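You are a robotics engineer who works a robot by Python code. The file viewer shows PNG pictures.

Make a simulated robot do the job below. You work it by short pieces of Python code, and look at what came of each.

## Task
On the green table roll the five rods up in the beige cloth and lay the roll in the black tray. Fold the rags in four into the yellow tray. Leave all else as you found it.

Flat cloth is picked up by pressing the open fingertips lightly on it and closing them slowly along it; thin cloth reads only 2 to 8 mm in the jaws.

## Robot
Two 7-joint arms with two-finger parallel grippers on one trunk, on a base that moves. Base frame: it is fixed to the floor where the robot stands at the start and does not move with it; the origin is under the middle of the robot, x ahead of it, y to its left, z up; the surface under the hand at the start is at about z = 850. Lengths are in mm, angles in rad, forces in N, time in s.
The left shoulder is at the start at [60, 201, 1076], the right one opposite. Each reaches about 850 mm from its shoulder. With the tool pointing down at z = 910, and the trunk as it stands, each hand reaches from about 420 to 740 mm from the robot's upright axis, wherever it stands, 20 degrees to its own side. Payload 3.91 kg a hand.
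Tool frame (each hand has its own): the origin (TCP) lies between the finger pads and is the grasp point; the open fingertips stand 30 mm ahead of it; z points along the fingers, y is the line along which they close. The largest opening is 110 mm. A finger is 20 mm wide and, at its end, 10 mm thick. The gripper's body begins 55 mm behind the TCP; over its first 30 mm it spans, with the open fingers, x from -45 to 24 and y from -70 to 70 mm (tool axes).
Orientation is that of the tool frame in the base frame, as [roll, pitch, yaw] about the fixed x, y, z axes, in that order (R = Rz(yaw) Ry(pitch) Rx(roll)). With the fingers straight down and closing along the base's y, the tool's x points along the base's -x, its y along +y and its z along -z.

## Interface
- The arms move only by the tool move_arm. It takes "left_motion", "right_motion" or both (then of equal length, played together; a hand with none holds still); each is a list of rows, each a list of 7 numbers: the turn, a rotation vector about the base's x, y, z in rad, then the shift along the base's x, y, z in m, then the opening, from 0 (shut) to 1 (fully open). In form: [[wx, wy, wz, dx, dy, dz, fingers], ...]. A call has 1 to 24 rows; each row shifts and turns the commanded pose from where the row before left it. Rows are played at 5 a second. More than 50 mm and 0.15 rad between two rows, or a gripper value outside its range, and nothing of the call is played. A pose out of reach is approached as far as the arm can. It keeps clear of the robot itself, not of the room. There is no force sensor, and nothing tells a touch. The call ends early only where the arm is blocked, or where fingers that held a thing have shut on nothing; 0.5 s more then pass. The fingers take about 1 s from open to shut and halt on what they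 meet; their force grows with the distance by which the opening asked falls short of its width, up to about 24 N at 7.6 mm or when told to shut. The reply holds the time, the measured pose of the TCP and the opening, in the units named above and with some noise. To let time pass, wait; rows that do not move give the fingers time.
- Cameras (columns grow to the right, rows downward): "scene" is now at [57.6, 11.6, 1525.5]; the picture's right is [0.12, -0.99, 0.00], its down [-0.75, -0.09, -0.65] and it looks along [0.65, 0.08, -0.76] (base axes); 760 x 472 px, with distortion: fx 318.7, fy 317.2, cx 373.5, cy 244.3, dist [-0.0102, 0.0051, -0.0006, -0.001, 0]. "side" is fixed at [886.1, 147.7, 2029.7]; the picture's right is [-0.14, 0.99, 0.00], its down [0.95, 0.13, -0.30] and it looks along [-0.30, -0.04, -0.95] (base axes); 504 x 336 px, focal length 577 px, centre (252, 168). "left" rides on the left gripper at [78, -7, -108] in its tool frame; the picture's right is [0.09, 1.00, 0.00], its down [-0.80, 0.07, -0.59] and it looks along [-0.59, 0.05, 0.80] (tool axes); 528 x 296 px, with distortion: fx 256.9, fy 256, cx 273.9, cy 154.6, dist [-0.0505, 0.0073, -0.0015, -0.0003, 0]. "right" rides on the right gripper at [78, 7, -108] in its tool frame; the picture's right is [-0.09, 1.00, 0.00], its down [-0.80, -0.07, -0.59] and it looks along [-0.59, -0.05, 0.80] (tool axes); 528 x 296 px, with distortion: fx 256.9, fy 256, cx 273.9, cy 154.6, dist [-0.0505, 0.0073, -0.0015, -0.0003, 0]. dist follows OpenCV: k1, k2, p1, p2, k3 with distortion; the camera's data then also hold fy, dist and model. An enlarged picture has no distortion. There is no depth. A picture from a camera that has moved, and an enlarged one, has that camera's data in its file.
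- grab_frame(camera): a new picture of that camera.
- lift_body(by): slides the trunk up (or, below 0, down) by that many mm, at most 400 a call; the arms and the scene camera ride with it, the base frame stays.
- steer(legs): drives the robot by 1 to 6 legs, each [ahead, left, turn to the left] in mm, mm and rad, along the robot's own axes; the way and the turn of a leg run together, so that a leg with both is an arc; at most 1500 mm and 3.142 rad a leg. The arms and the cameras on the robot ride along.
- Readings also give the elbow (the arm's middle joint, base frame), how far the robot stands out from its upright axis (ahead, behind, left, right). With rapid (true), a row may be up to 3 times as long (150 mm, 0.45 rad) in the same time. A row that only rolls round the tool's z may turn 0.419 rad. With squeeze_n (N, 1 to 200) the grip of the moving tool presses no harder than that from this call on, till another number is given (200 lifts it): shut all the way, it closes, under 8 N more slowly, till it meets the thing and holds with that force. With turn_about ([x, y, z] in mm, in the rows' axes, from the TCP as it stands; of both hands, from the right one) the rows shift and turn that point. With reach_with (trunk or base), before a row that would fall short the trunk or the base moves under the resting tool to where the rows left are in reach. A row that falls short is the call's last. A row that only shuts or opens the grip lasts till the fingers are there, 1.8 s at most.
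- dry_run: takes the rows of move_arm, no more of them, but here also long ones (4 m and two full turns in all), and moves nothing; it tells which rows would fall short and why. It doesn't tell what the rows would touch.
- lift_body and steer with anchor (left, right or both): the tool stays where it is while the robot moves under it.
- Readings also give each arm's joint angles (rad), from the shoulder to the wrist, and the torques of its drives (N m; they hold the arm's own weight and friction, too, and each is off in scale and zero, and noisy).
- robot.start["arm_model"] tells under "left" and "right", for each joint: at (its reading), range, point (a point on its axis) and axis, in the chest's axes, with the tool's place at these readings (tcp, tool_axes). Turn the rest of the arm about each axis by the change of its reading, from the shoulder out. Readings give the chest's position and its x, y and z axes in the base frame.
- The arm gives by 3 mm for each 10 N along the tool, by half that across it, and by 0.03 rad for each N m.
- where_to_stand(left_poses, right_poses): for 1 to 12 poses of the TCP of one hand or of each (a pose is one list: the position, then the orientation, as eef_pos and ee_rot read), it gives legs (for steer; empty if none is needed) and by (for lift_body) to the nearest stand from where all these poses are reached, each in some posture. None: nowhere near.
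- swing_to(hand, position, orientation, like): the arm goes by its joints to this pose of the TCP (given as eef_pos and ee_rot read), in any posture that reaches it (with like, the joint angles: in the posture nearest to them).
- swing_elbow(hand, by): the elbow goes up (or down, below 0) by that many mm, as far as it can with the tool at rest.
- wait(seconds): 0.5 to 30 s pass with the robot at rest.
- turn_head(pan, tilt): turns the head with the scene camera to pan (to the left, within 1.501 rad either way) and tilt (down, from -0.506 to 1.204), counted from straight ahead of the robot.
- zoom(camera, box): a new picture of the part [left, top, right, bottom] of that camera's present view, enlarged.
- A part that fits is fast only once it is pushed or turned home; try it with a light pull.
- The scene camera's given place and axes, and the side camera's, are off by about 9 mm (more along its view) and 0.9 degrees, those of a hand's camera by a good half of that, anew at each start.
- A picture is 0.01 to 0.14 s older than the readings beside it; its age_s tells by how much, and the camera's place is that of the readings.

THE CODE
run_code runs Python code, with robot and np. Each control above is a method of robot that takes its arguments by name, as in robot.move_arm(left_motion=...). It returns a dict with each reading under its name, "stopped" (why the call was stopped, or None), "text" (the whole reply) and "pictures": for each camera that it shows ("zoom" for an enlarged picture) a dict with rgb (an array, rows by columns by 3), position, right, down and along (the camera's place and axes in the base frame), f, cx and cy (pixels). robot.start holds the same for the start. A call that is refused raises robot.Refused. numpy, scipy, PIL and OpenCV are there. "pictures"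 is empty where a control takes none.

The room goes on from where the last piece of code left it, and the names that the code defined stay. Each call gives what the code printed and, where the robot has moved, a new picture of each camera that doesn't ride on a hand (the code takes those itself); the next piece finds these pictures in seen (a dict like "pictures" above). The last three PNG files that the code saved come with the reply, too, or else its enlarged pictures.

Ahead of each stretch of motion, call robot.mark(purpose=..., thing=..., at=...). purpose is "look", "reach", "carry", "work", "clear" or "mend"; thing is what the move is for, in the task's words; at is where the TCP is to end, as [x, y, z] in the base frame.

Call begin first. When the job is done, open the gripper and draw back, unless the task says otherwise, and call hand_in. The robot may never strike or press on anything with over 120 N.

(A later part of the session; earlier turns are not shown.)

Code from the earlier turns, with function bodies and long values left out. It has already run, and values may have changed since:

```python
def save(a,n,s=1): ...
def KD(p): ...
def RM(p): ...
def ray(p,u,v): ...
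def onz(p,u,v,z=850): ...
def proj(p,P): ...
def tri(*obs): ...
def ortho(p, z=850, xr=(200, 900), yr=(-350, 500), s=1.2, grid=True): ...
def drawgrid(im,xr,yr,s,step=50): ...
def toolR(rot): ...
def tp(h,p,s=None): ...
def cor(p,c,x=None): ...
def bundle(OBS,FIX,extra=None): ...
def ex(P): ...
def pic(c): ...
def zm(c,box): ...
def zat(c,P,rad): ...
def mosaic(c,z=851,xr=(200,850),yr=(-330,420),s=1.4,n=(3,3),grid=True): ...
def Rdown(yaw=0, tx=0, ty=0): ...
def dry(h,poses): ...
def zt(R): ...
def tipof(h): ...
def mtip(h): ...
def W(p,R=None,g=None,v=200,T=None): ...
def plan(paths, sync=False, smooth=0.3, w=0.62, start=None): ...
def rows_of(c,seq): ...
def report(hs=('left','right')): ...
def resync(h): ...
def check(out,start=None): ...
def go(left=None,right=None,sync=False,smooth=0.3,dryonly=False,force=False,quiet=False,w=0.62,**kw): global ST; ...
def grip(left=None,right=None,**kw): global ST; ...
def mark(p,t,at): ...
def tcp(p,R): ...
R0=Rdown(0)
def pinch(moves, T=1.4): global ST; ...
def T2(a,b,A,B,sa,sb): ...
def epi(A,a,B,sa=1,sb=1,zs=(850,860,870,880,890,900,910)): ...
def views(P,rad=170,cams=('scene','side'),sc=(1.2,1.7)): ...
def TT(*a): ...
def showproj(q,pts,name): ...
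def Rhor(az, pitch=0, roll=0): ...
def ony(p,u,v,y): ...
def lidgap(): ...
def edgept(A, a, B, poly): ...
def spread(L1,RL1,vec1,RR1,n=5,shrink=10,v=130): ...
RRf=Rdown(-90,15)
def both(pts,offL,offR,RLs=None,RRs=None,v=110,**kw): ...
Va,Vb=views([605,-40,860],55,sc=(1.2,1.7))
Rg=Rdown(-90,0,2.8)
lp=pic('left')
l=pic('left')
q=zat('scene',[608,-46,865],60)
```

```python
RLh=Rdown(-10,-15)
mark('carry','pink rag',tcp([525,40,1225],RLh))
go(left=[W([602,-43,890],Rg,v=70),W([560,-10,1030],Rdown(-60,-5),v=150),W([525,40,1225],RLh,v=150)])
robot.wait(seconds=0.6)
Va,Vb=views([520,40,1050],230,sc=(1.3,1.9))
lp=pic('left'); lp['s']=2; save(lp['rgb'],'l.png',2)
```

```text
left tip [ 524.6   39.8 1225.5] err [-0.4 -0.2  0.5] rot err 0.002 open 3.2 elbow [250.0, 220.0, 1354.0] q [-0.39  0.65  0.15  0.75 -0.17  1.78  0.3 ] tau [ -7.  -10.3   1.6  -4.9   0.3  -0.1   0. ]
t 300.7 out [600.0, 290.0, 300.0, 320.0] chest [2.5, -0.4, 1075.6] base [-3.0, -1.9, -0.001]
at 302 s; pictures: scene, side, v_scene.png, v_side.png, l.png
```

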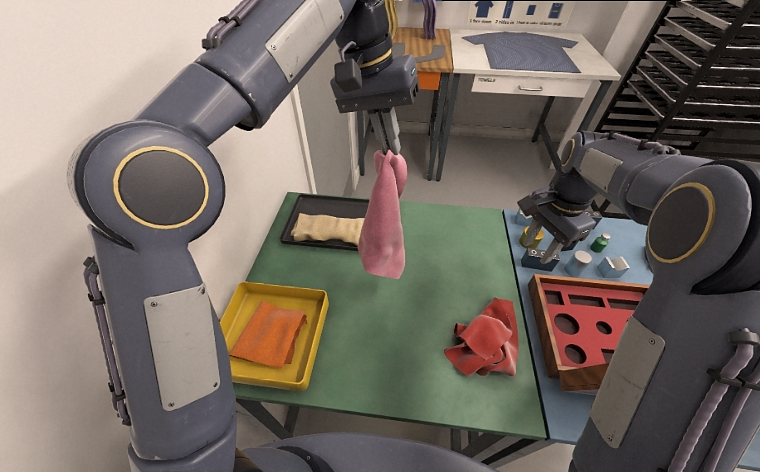

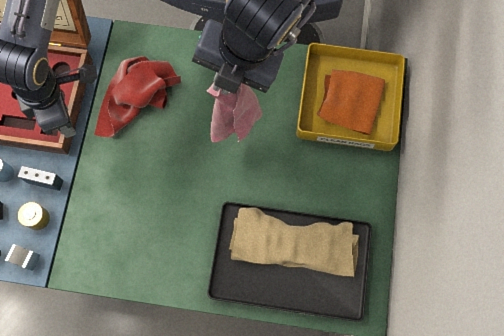

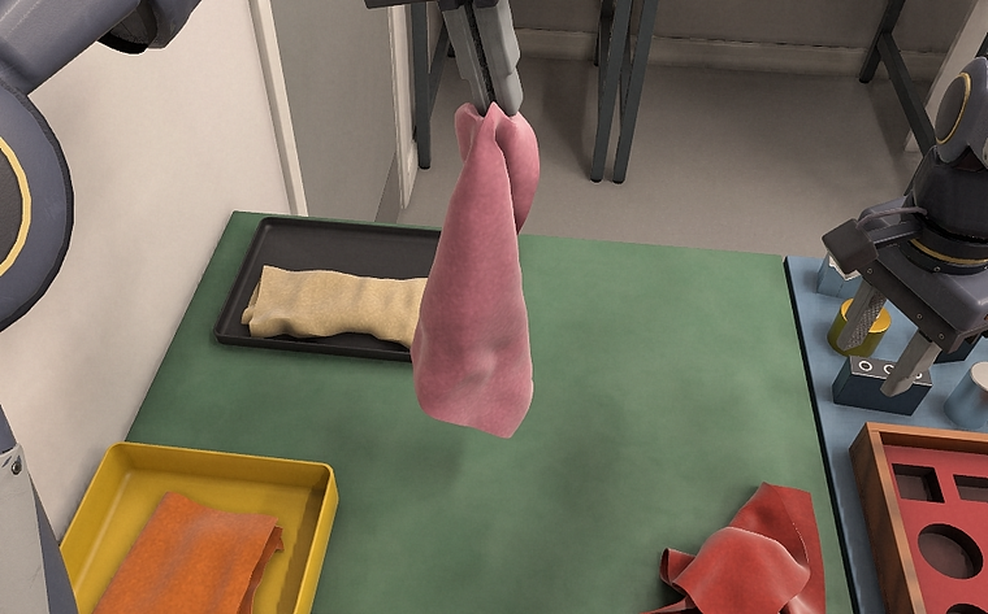

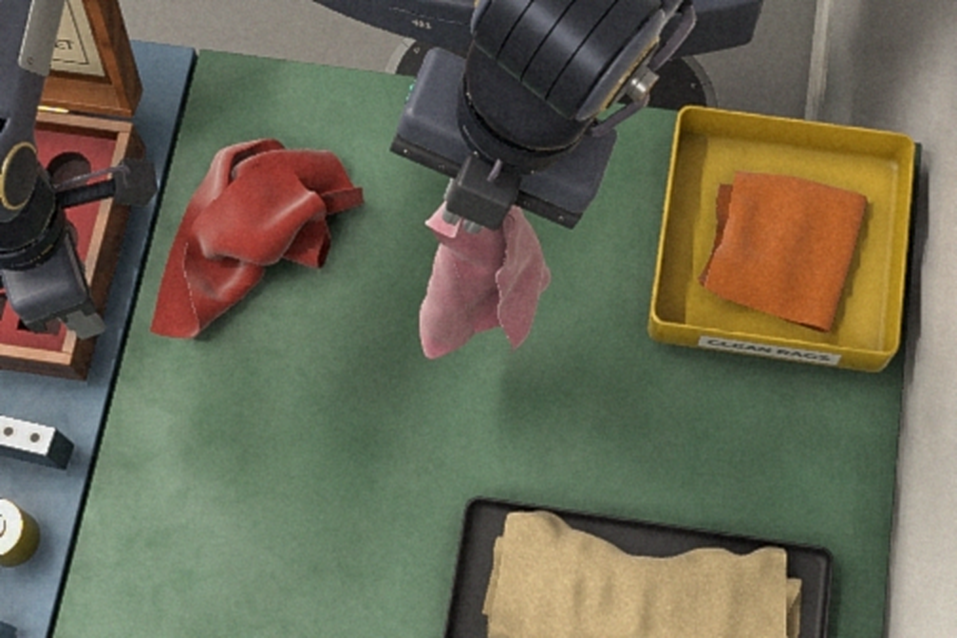

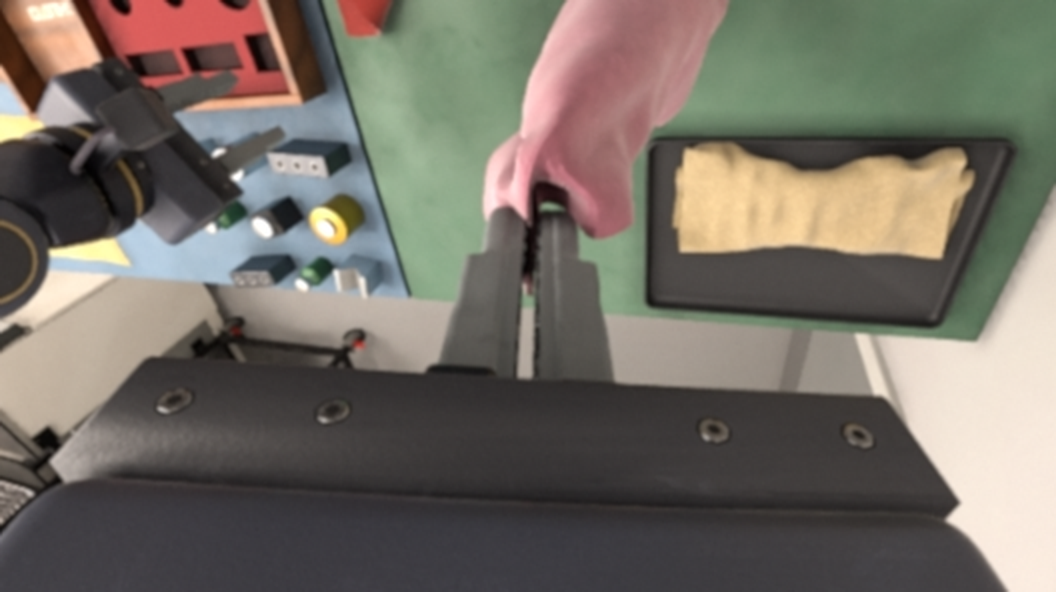

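```python
Va,Vb=views([525,45,1000],110,sc=(1.3,2))
def onray(q,uv,H,d):
    A=onz(q,uv[0]/q['s'],uv[1]/q['s'],1000.);o=np.array(q['position']);u=(A-o)/np.linalg.norm(A-o)
    b=u@(np.array(H)-o);c=np.sum((np.array(H)-o)**2)-d*d
    return o+u*(b+np.sqrt(b*b-c))
```

```text
at 305 s; pictures: v_scene.png, v_side.png
```

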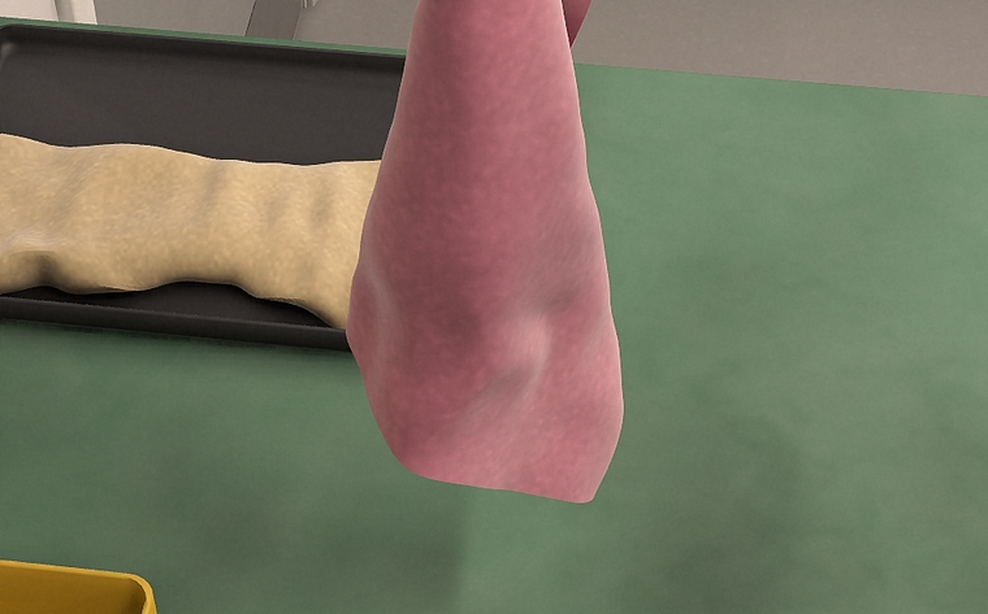

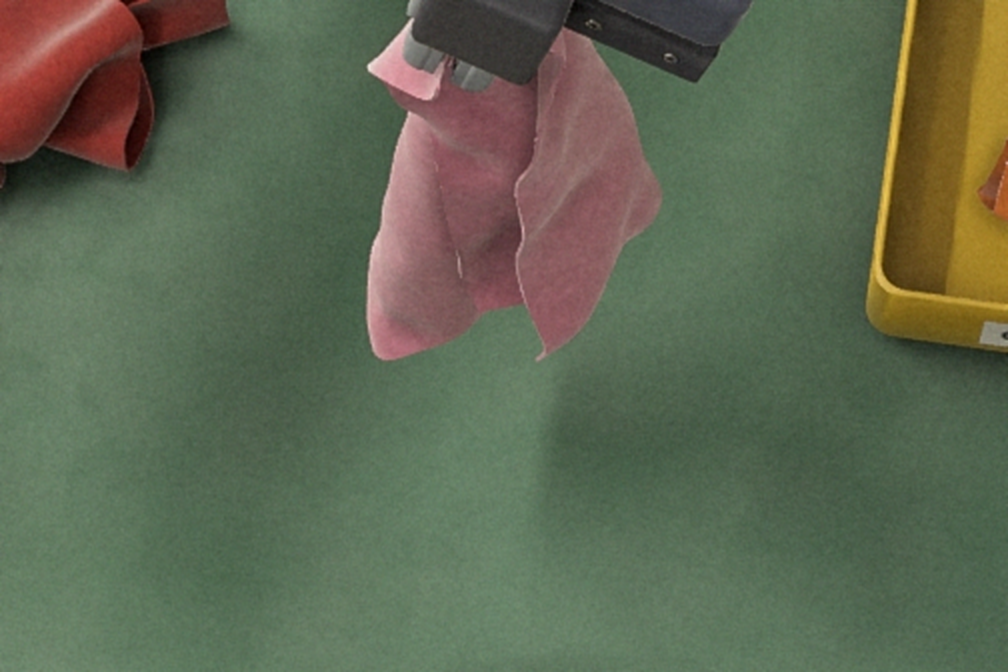

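```python
H=mtip('left')
for uv,d in [((540,360),235),((540,360),215),((385,357),240),((460,275),200),((517,190),120),((660,200),250)]:
    print(uv,d,onray(Vb,uv,H,d).round(0))
RRh=Rhor(84,5)
go(right=[W([570,-200,1020],Rdown(-80,35),30),W([565,-90,1000],RRh,26)],dryonly=True)
```

```text
(540, 360) 235 [529.  58. 991.]
(540, 360) 215 [ 536.   60. 1012.]
(385, 357) 240 [535.   4. 988.]
(460, 275) 200 [ 515.   29. 1026.]
(517, 190) 120 [ 514.   51. 1107.]
(660, 200) 250 [463.  90. 989.]
15 rows; every row is in reach
at 305 s; pictures: scene, side
```

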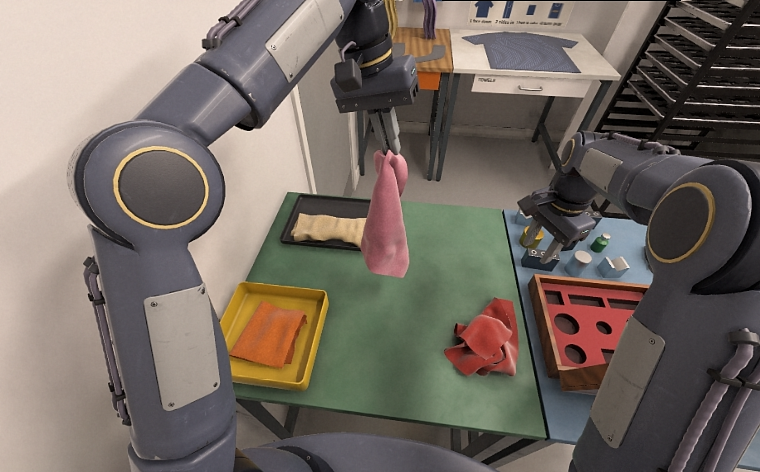

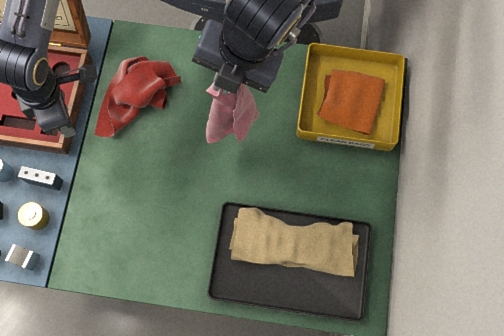

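```python
mark('reach','pink rag (second corner)',tcp([545,40,1005],RRh))
go(left=[W([525,40,1225],Rdown(-85,-15),T=3.2)],right=[W([570,-200,1020],Rdown(-80,35),30),W([560,-85,1000],RRh,26)])
lidgap()
robot.wait(seconds=0.6)
Va,Vb=views([525,45,1030],130,sc=(1.3,2))
rp=pic('right'); rp['s']=2; save(rp['rgb'],'r.png',2)
```

```text
left tip [ 524.2   39.8 1225.5] err [-0.8 -0.2  0.5] rot err 0.005 open 3.2 elbow [259.0, 235.0, 1347.0] q [-0.3   0.66  0.36  0.76 -0.3   1.79 -0.95] tau [ -7.3 -11.1   2.1  -4.2   0.5  -0.2   0. ]
right tip [ 558.4  -86.8 1000.1] err [-1.6 -1.8  0.1] rot err 0.004 open 25.8 elbow [319.0, -331.0, 1250.0] q [ 0.23  0.91 -0.05  1.44  1.18  1.4   0.75] tau [ -7.3 -16.    3.5  -3.8   0.8   0.7   0. ]
t 308.5 out [600.0, 290.0, 310.0, 390.0] chest [2.7, -0.5, 1075.6] base [-3.0, -1.9, -0.001]
lid gap 4
at 309 s; pictures: scene, side, v_scene.png, v_side.png, r.png
```

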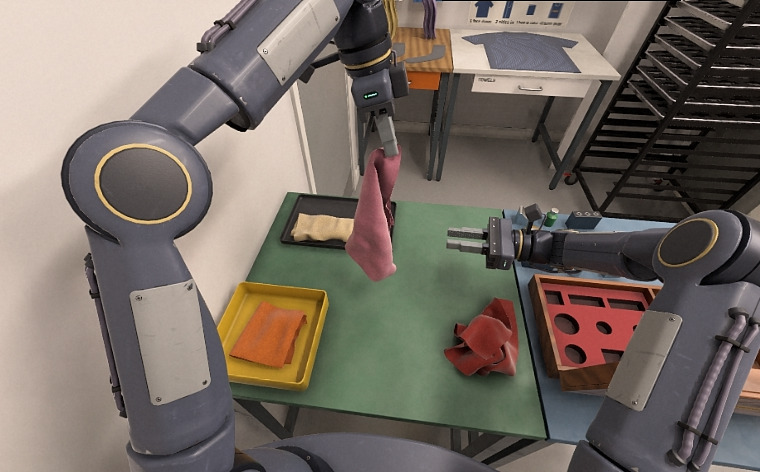

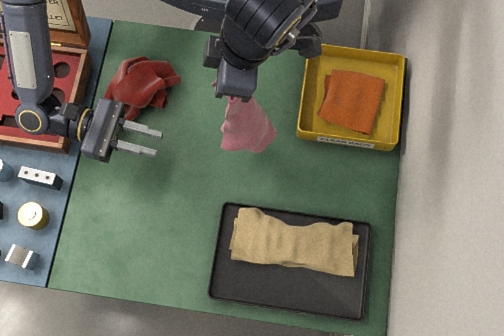

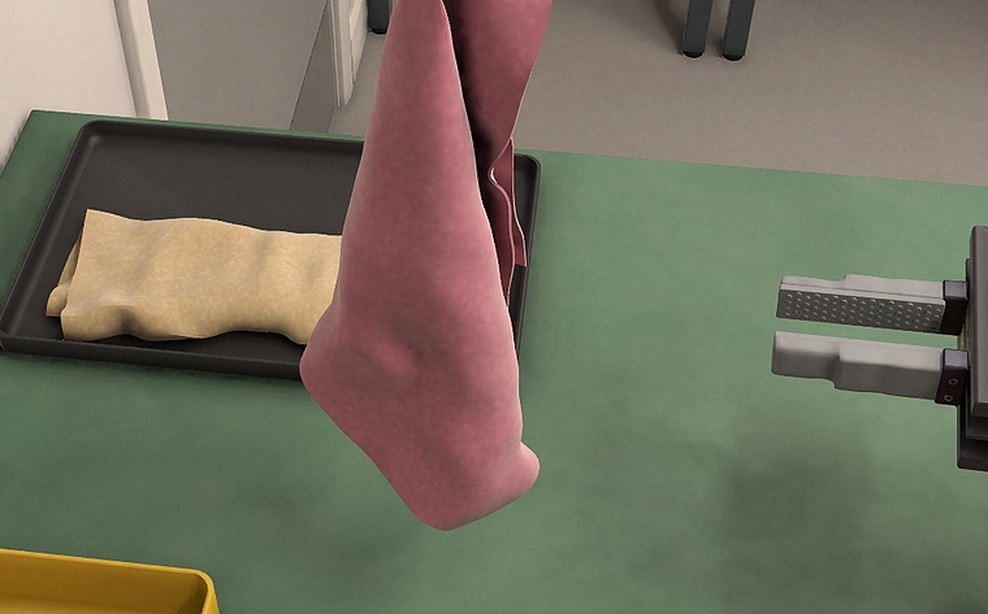

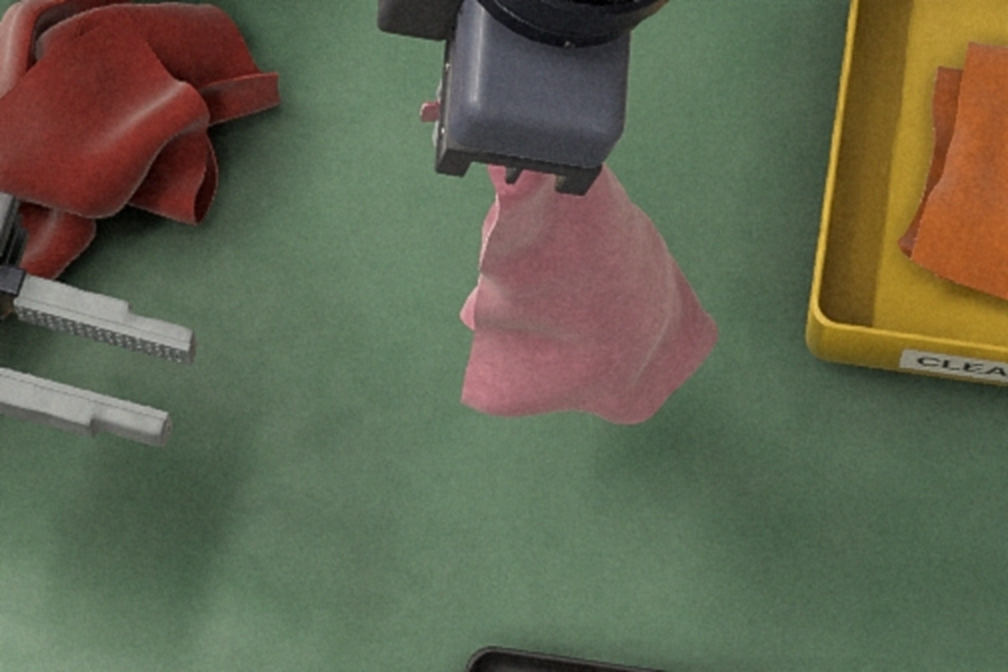

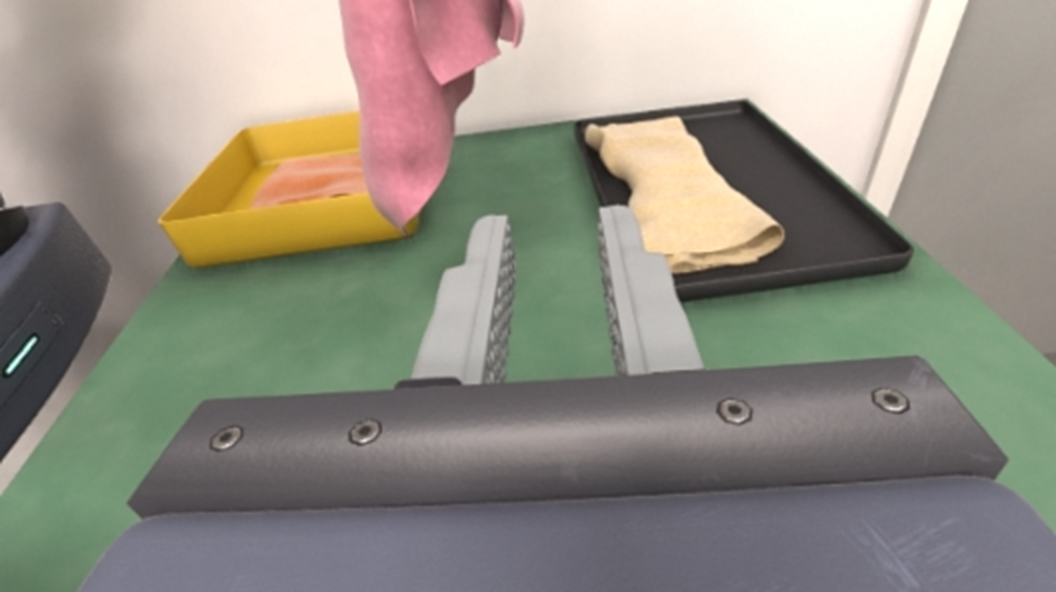

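```python
rz=zm('right',[160,0,290,73]); rz['s']=2; save(rz['rgb'],'r.png',2)
Va,Vb=views([535,35,1020],70,sc=(1.2,1.6))
print(rz['age_s'] if 'age_s' in rz else rz.keys())
```

```text
0.139
at 309 s; pictures: r.png, v_scene.png, v_side.png
```

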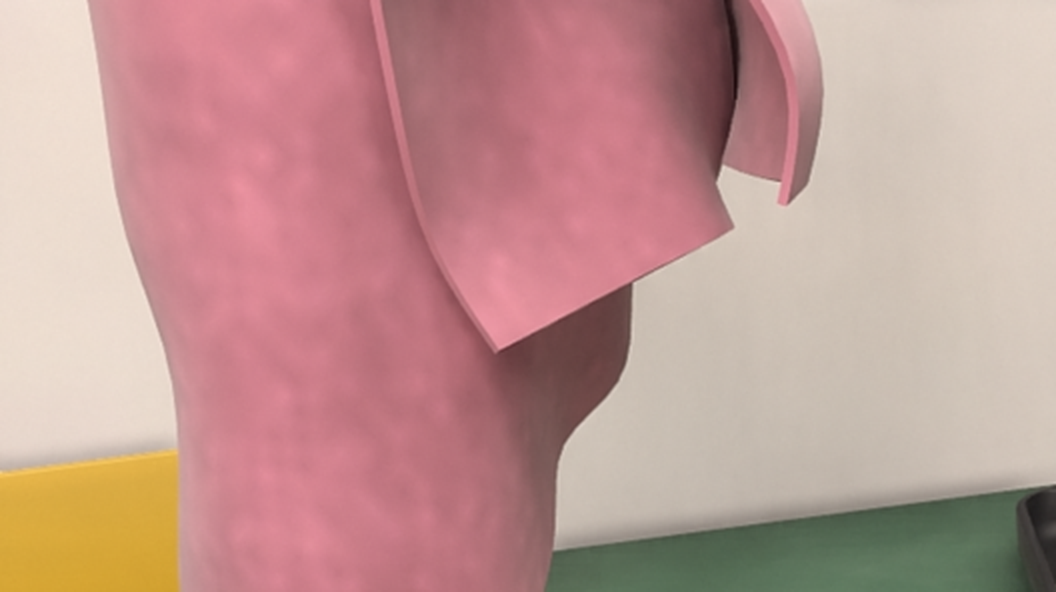

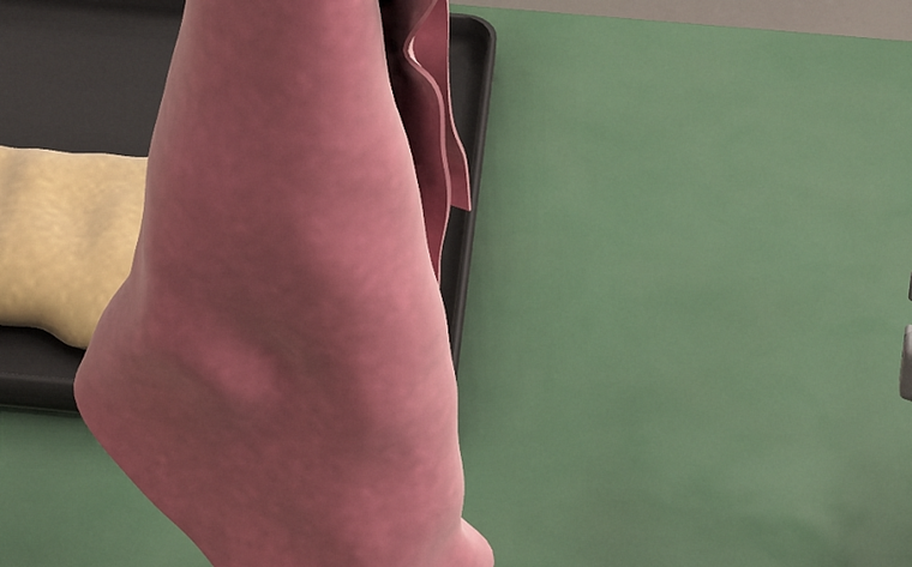

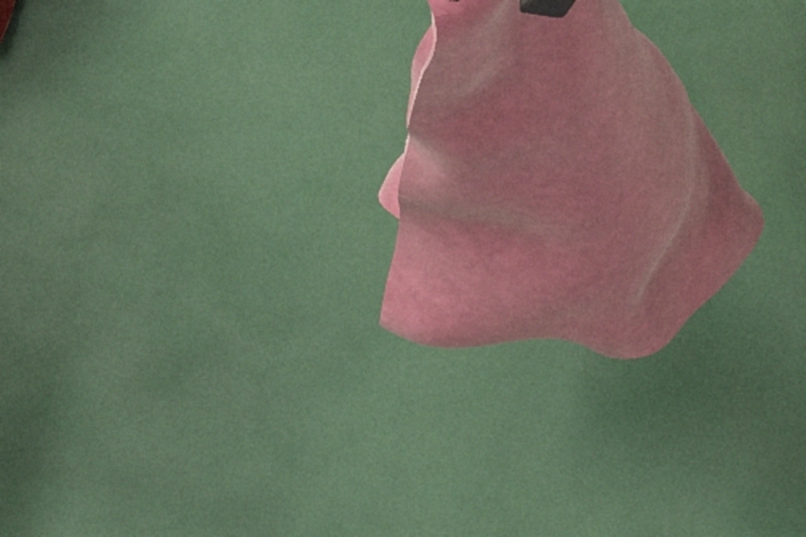

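```python
def curvept(qa,uv,qb,poly):
    best=None
    poly=np.array(poly,float)
    for a,b in zip(poly,poly[1:]):
        for t in np.linspace(0,1,30):
            p=a+(b-a)*t
            X,e=tri((qa,uv[0]/qa['s'],uv[1]/qa['s']),(qb,p[0]/qb['s'],p[1]/qb['s']))
            if best is None or sum(e)<best[0]: best=(sum(e),X,p)
    print(uv,best[1].round(1),round(best[0],1),best[2].round(0));return best[1]
poly=[(412,35),(408,52),(440,95),(446,200),(438,280),(436,400)]
for uv in [(375,5),(398,120),(420,220),(455,290),(497,350)]: curvept(rz,uv,Va,poly)
TT((rz,(783,205)),(Va,(470,210)),(Vb,(380,323)))
for uv in [(790,100),(755,5)]: curvept(rz,uv,Va,[(448,0),(450,110),(466,160),(470,210)])
for y in (25,35,45,55,65):
    o=np.array(rz['position']);A=onz(rz,733/2,227/2,1000.);u=A-o;print(y,(o+u*(y-o[1])/u[1]).round(0),end=' ')
    A=onz(rz,497/2,350/2,1000.);u=A-o;print((o+u*(y-o[1])/u[1]).round(0))
```

```text
(375, 5) [ 514.6   37.9 1050.4] 0.1 [440. 258.]
(398, 120) [ 514.    38.1 1038.9] 0.4 [438. 292.]
(420, 220) [ 513.8   37.9 1028.5] 0.5 [437. 321.]
(455, 290) [ 516.2   37.9 1020.7] 0.1 [437. 334.]
(497, 350) [ 519.7   38.  1013.4] 0.4 [437. 342.]
[ 555.    32.7 1027.2] [1.3 0.6 1.4]
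(790, 100) [ 558.6   34.7 1036.9] 0.1 [467. 174.]
(755, 5) [ 555.9   35.5 1046.3] 0.0 [464. 155.]
25 [ 550.   25. 1027.] [ 521.   25. 1017.]
35 [ 550.   35. 1024.] [ 520.   35. 1014.]
45 [ 550.   45. 1022.] [ 519.   45. 1011.]
55 [ 550.   55. 1019.] [ 518.   55. 1008.]
65 [ 550.   65. 1017.] [ 516.   65. 1005.]
at 309 s; pictures: none, as the robot has not moved
```

```python
go(left=[W([528,40,1225],Rdown(-75,-45),T=1.6)])
robot.wait(seconds=0.8)
Va,Vb=views([528,35,1030],110,sc=(1.2,1.7))
rz=zm('right',[140,0,340,112]); rz['s']=2; save(rz['rgb'],'r.png',2)
```

```text
left tip [ 527.7   40.6 1225.2] err [-0.3  0.6  0.2] rot err 0.001 open 3.2 elbow [234.0, 310.0, 1345.0] q [ 0.06  0.54  0.5   1.05  0.16  1.44 -0.96] tau [ -7.2 -10.6   3.2  -4.6   1.2  -0.3   0. ]
t 311.4 out [600.0, 290.0, 390.0, 390.0] chest [2.7, -0.1, 1075.6] base [-3.0, -1.9, -0.001]
at 313 s; pictures: scene, side, v_scene.png, v_side.png, r.png
```

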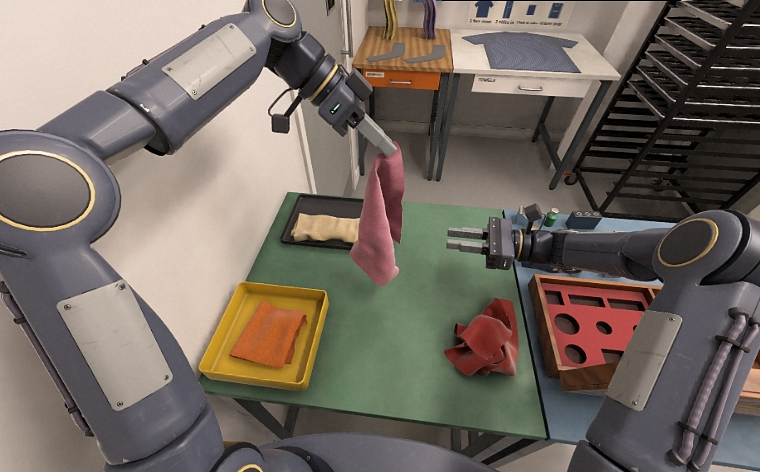

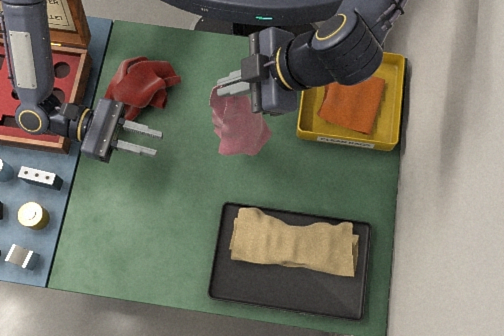

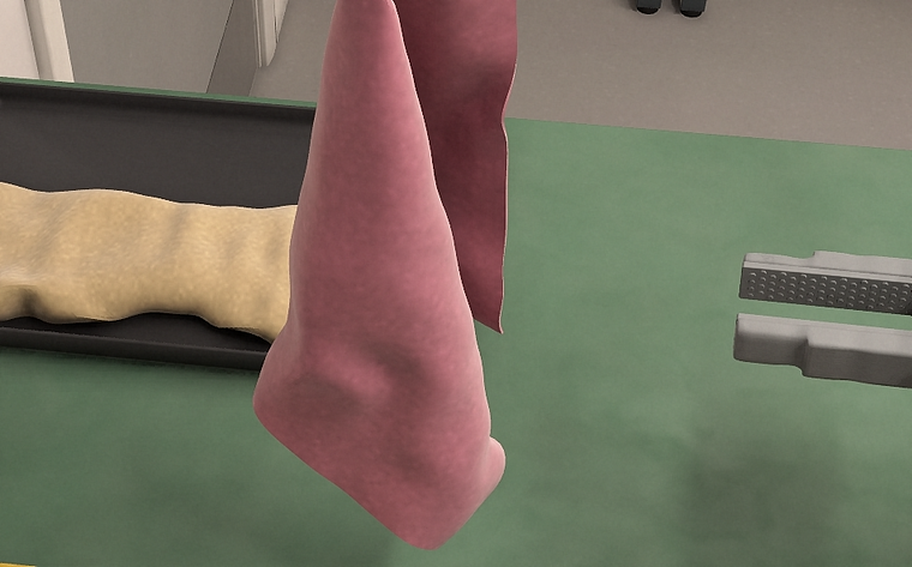

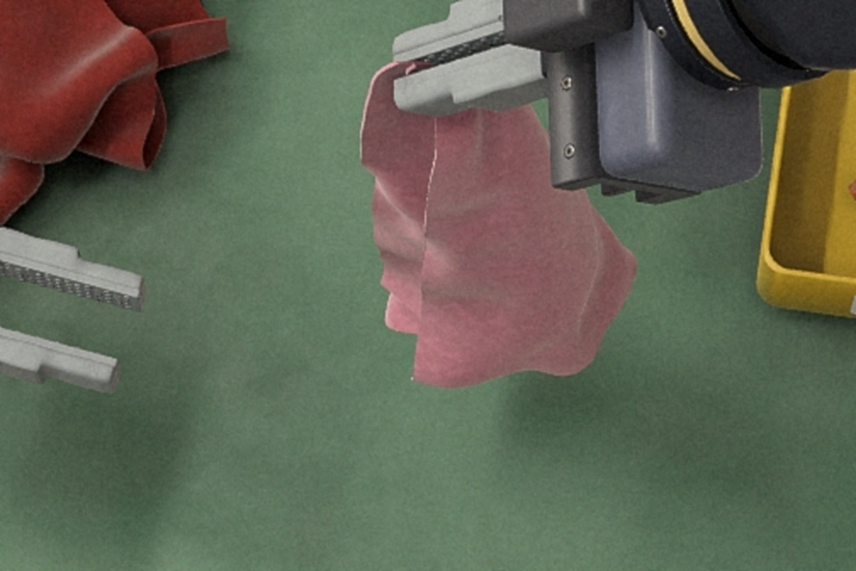

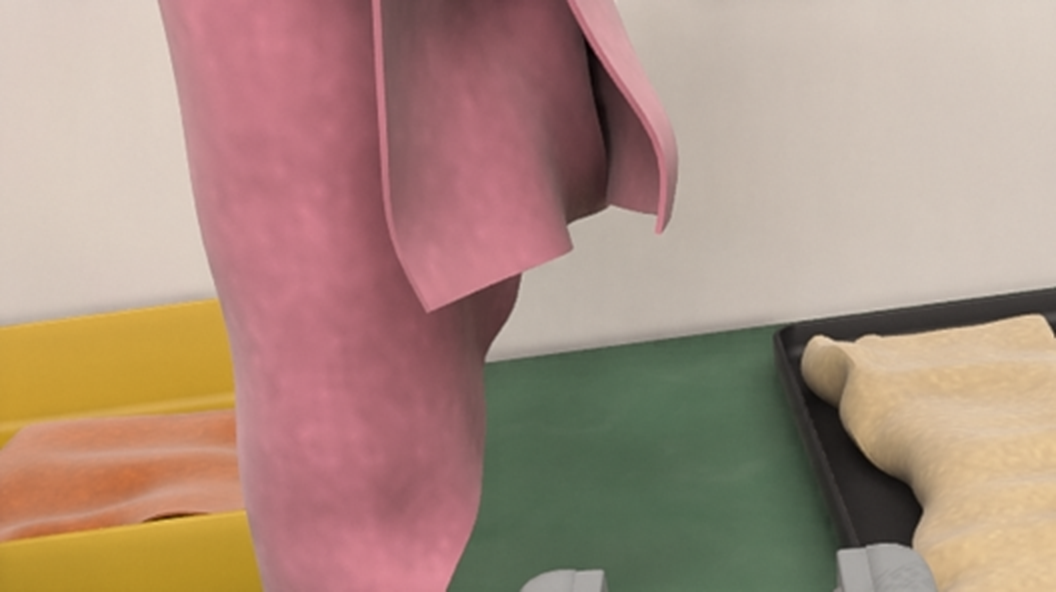

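```python
C2=TT((rz,(430,311)),(Va,(502,334)));print(proj(Vb,C2)*Vb['s'])
poly=[(515,0),(515,70),(503,118),(508,150),(503,300),(502,334)]
for uv in [(377,5),(383,130),(392,240)]: curvept(rz,uv,Va,poly)
TT((rz,(659,232)),(Vb,(413,379)))
for uv in [(500,280),(572,250)]: curvept(rz,uv,Va,[(502,334),(475,319),(400,277)])
rp=pic('right');rp['s']=2;save(rp['rgb'],'r.png',2)
```

```text
[ 520.3   13.9 1008.6] [1.3 1.3]
[[383.671 278.813]]
(377, 5) [ 521.7   15.9 1053.4] 0.2 [504. 259.]
(383, 130) [ 518.3   15.1 1036.4] 0.1 [503. 295.]
(392, 240) [ 515.7   14.4 1019.9] 0.0 [502. 327.]
[ 561.5   33.3 1009.8] [0.1 0.1]
(500, 280) [ 531.2   27.3 1006.8] 0.2 [472. 318.]
(572, 250) [ 544.6   46.1 1004.5] 0.3 [431. 294.]
at 314 s; pictures: r.png
```

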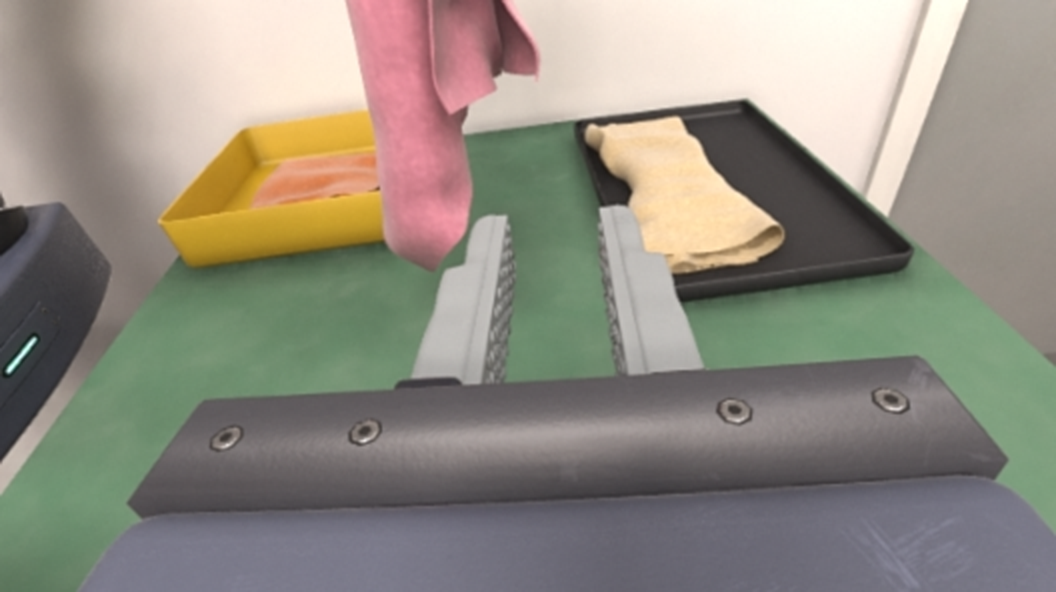

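```python
go(right=[W([548,-40,1010],RRh,26,v=120),W([524,-2,1017],RRh,26,v=90),W([526,32,1017],RRh,26,v=50)])
lidgap()
rp=zat('right',mtip('right'),50);rp['s']=2;save(rp['rgb'],'r.png',2)
Va,Vb=views([528,25,1020],70,sc=(1.2,1.5))
```

```text
right tip [ 524.7   29.9 1016.6] err [-1.3 -2.1 -0.4] rot err 0.004 open 25.8 elbow [317.0, -290.0, 1277.0] q [0.06 0.86 0.03 1.66 1.35 1.16 0.65] tau [ -6.9 -14.2   4.1  -3.5   0.6   0.9  -0. ]
t 317.3 out [590.0, 290.0, 390.0, 360.0] chest [2.6, 0.1, 1075.5] base [-3.0, -1.9, -0.001]
lid gap 30
at 317 s; pictures: scene, side, r.png, v_scene.png, v_side.png
```

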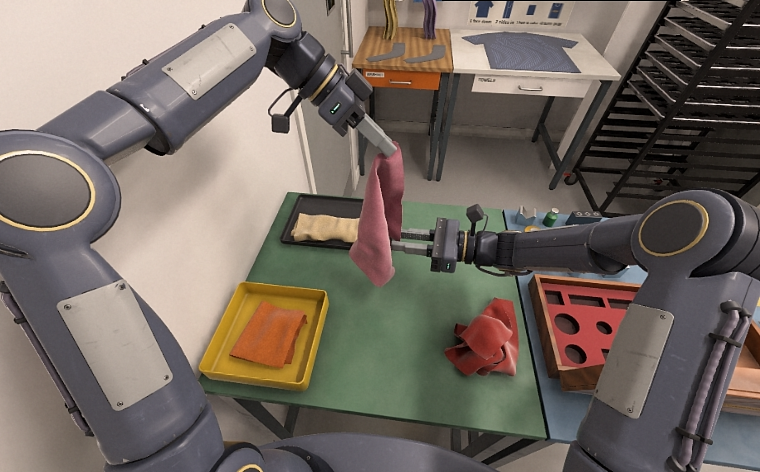

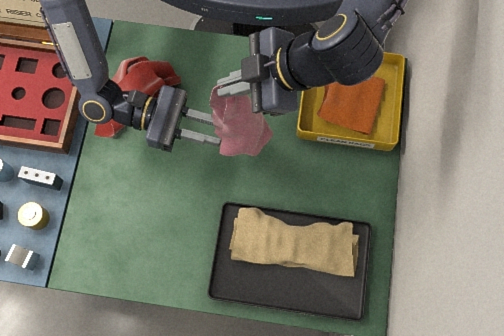

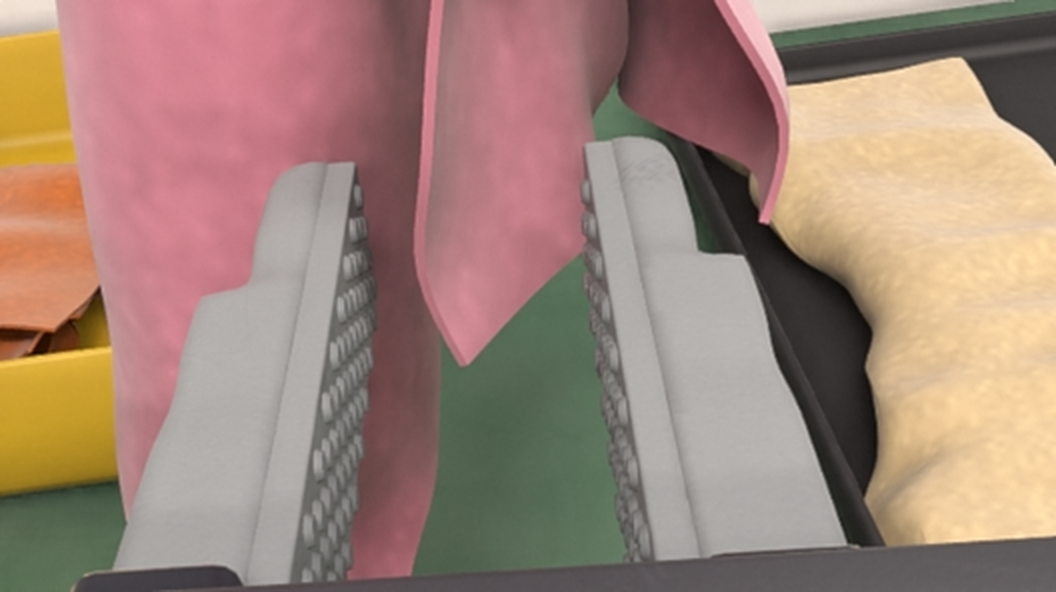

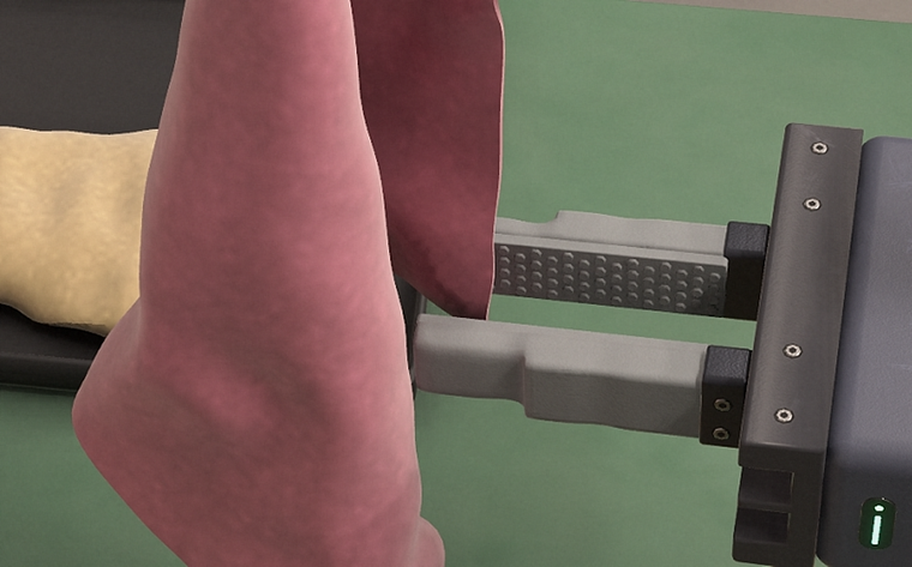

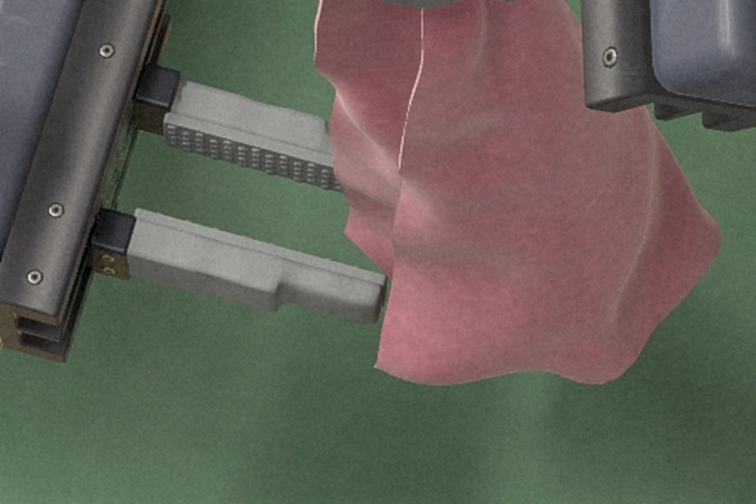

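```python
pinch({'right':[1,4,0]},T=1.0)
rp=zat('right',mtip('right'),50);rp['s']=2;save(rp['rgb'],'r.png',2)
Va,Vb=views([528,25,1100],170,sc=(1.2,1.5))
print(np.linalg.norm(mtip('left')-mtip('right')),mtip('left'),mtip('right'))
```

```text
open 3.2 1.8 None
208.3488657772496 [ 527.62    41.013 1225.26 ] [ 524.907   34.22  1017.04 ]
at 324 s; pictures: scene, side, r.png, v_scene.png, v_side.png
```

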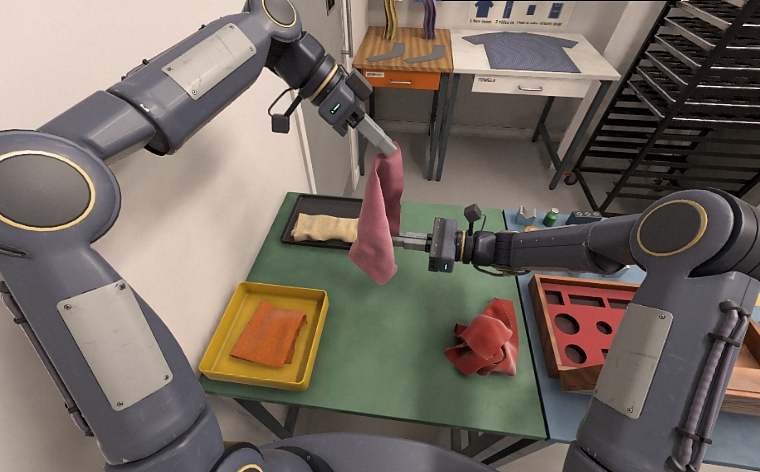

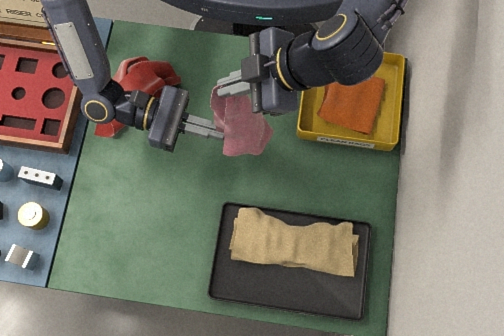

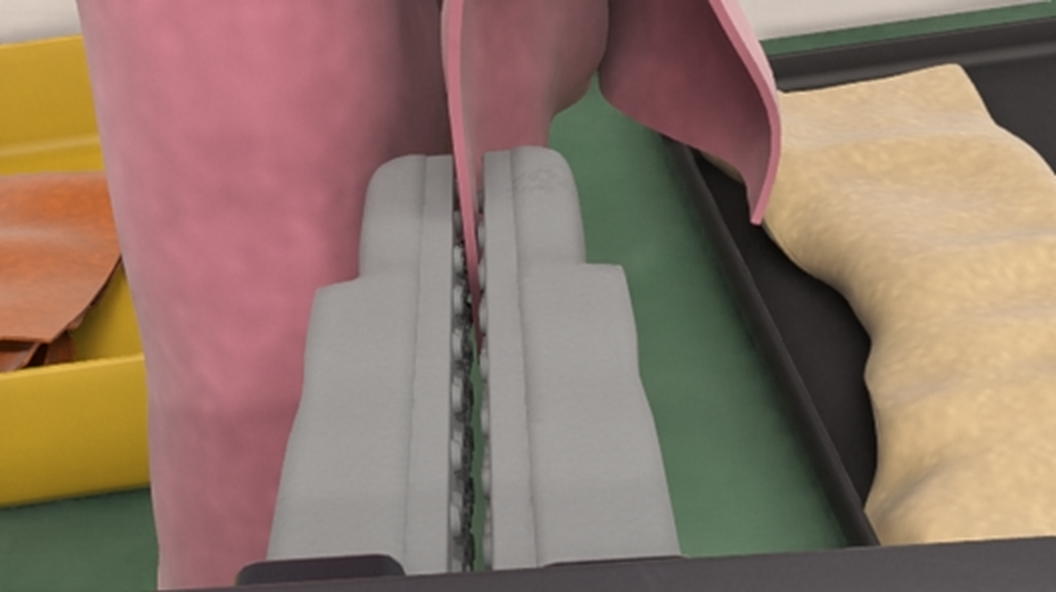

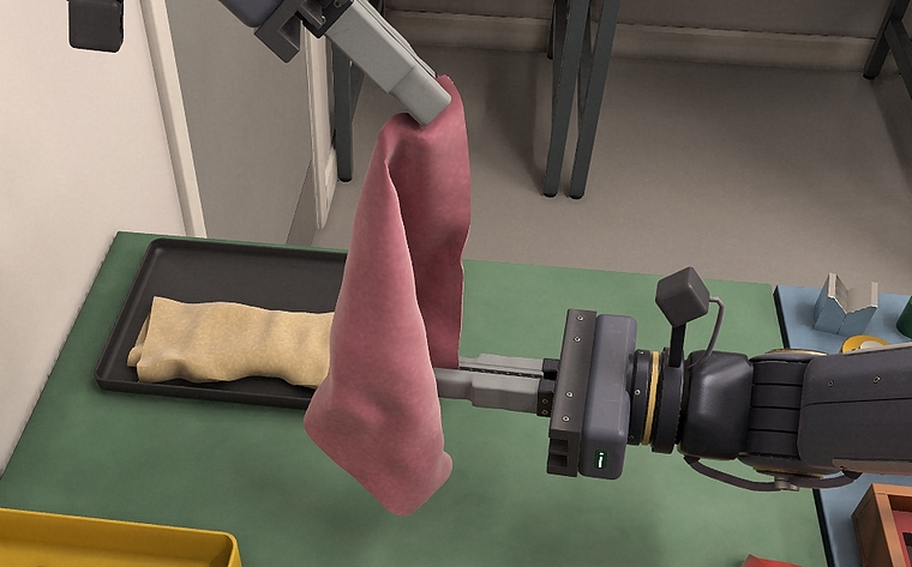

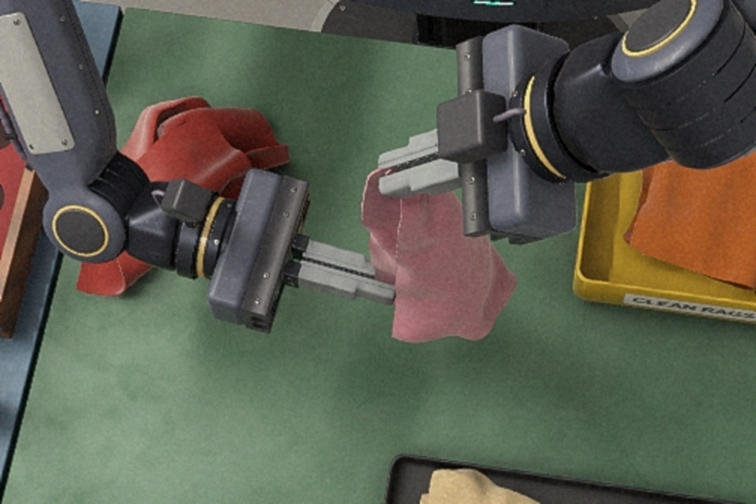

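```python
mark('work','pink rag (spread it)',tcp([565,110,1135],R0))
Lp,Rp=spread([565,110,1135],R0,[-10,-205,0],RRf)
go(left=Lp,right=Rp,sync=True)
lidgap()
robot.wait(seconds=0.6)
Va,Vb=views([560,10,1020],200,sc=(1.3,1.7))
```

```text
left tip [ 564.6  110.6 1135.5] err [-0.4  0.6  0.5] rot err 0.005 open 3.2 elbow [269.0, 215.0, 1341.0] q [-0.36  0.72  0.    0.87 -0.34  1.67  0.34] tau [ -7.5 -11.4   1.4  -4.9   0.   -0.    0. ]
right tip [ 553.5  -97.2 1135.2] err [-1.5 -2.2  0.2] rot err 0.005 open 1.8 elbow [240.0, -196.0, 1362.0] q [-0.52  0.66 -0.48  1.    0.2   1.54  1.69] tau [ -6.9 -12.3   1.   -6.6   0.2  -0.    0. ]
t 327.5 out [610.0, 290.0, 290.0, 300.0] chest [2.6, -0.1, 1075.5] base [-3.0, -1.9, -0.001]
lid gap 102
at 329 s; pictures: scene, side, v_scene.png, v_side.png
```

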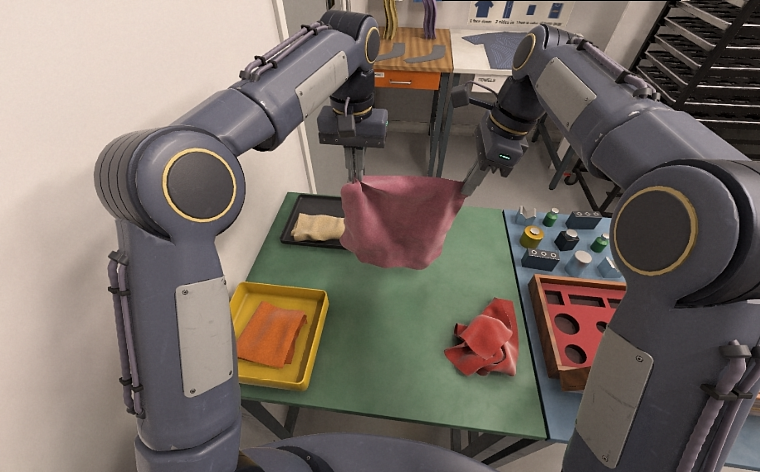

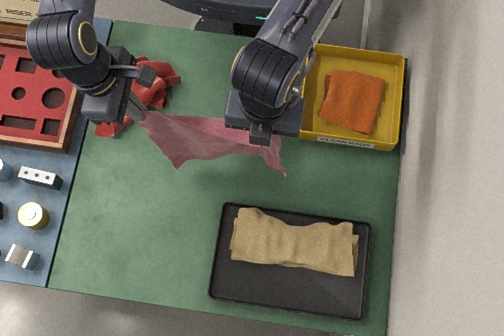

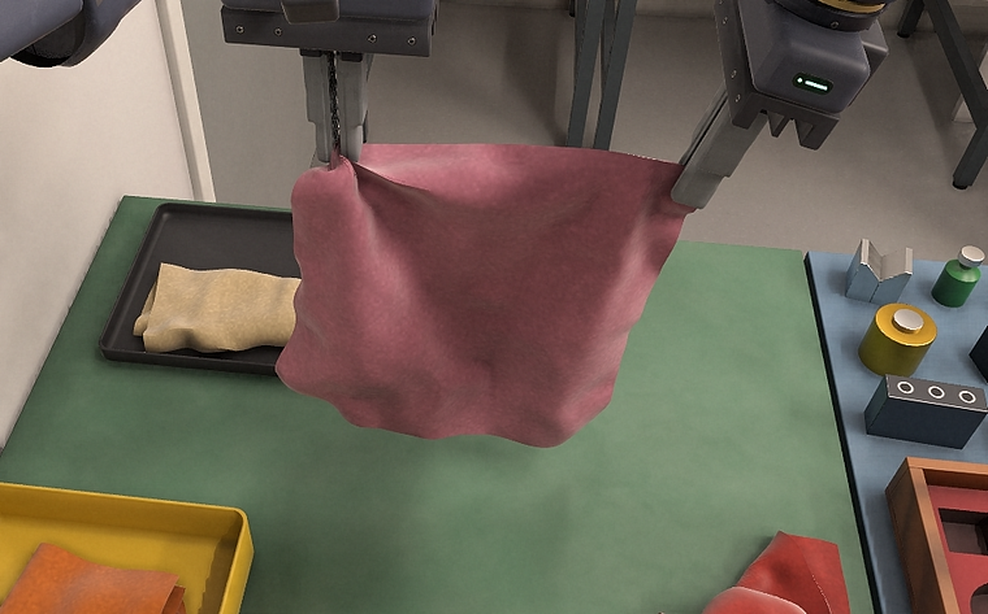

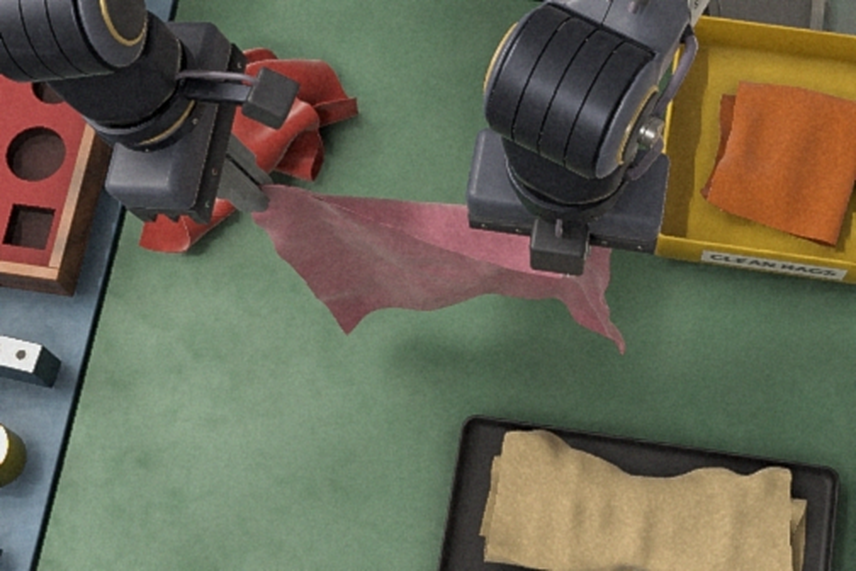

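```python
Va,Vb=views([545,20,950],170,sc=(1.0,1.7))
lp=pic('left');lp['s']=2;save(lp['rgb'],'l.png',2)
rp=pic('right');rp['s']=2;save(rp['rgb'],'r.png',2)
```

```text
at 330 s; pictures: v_side.png, l.png, r.png
```

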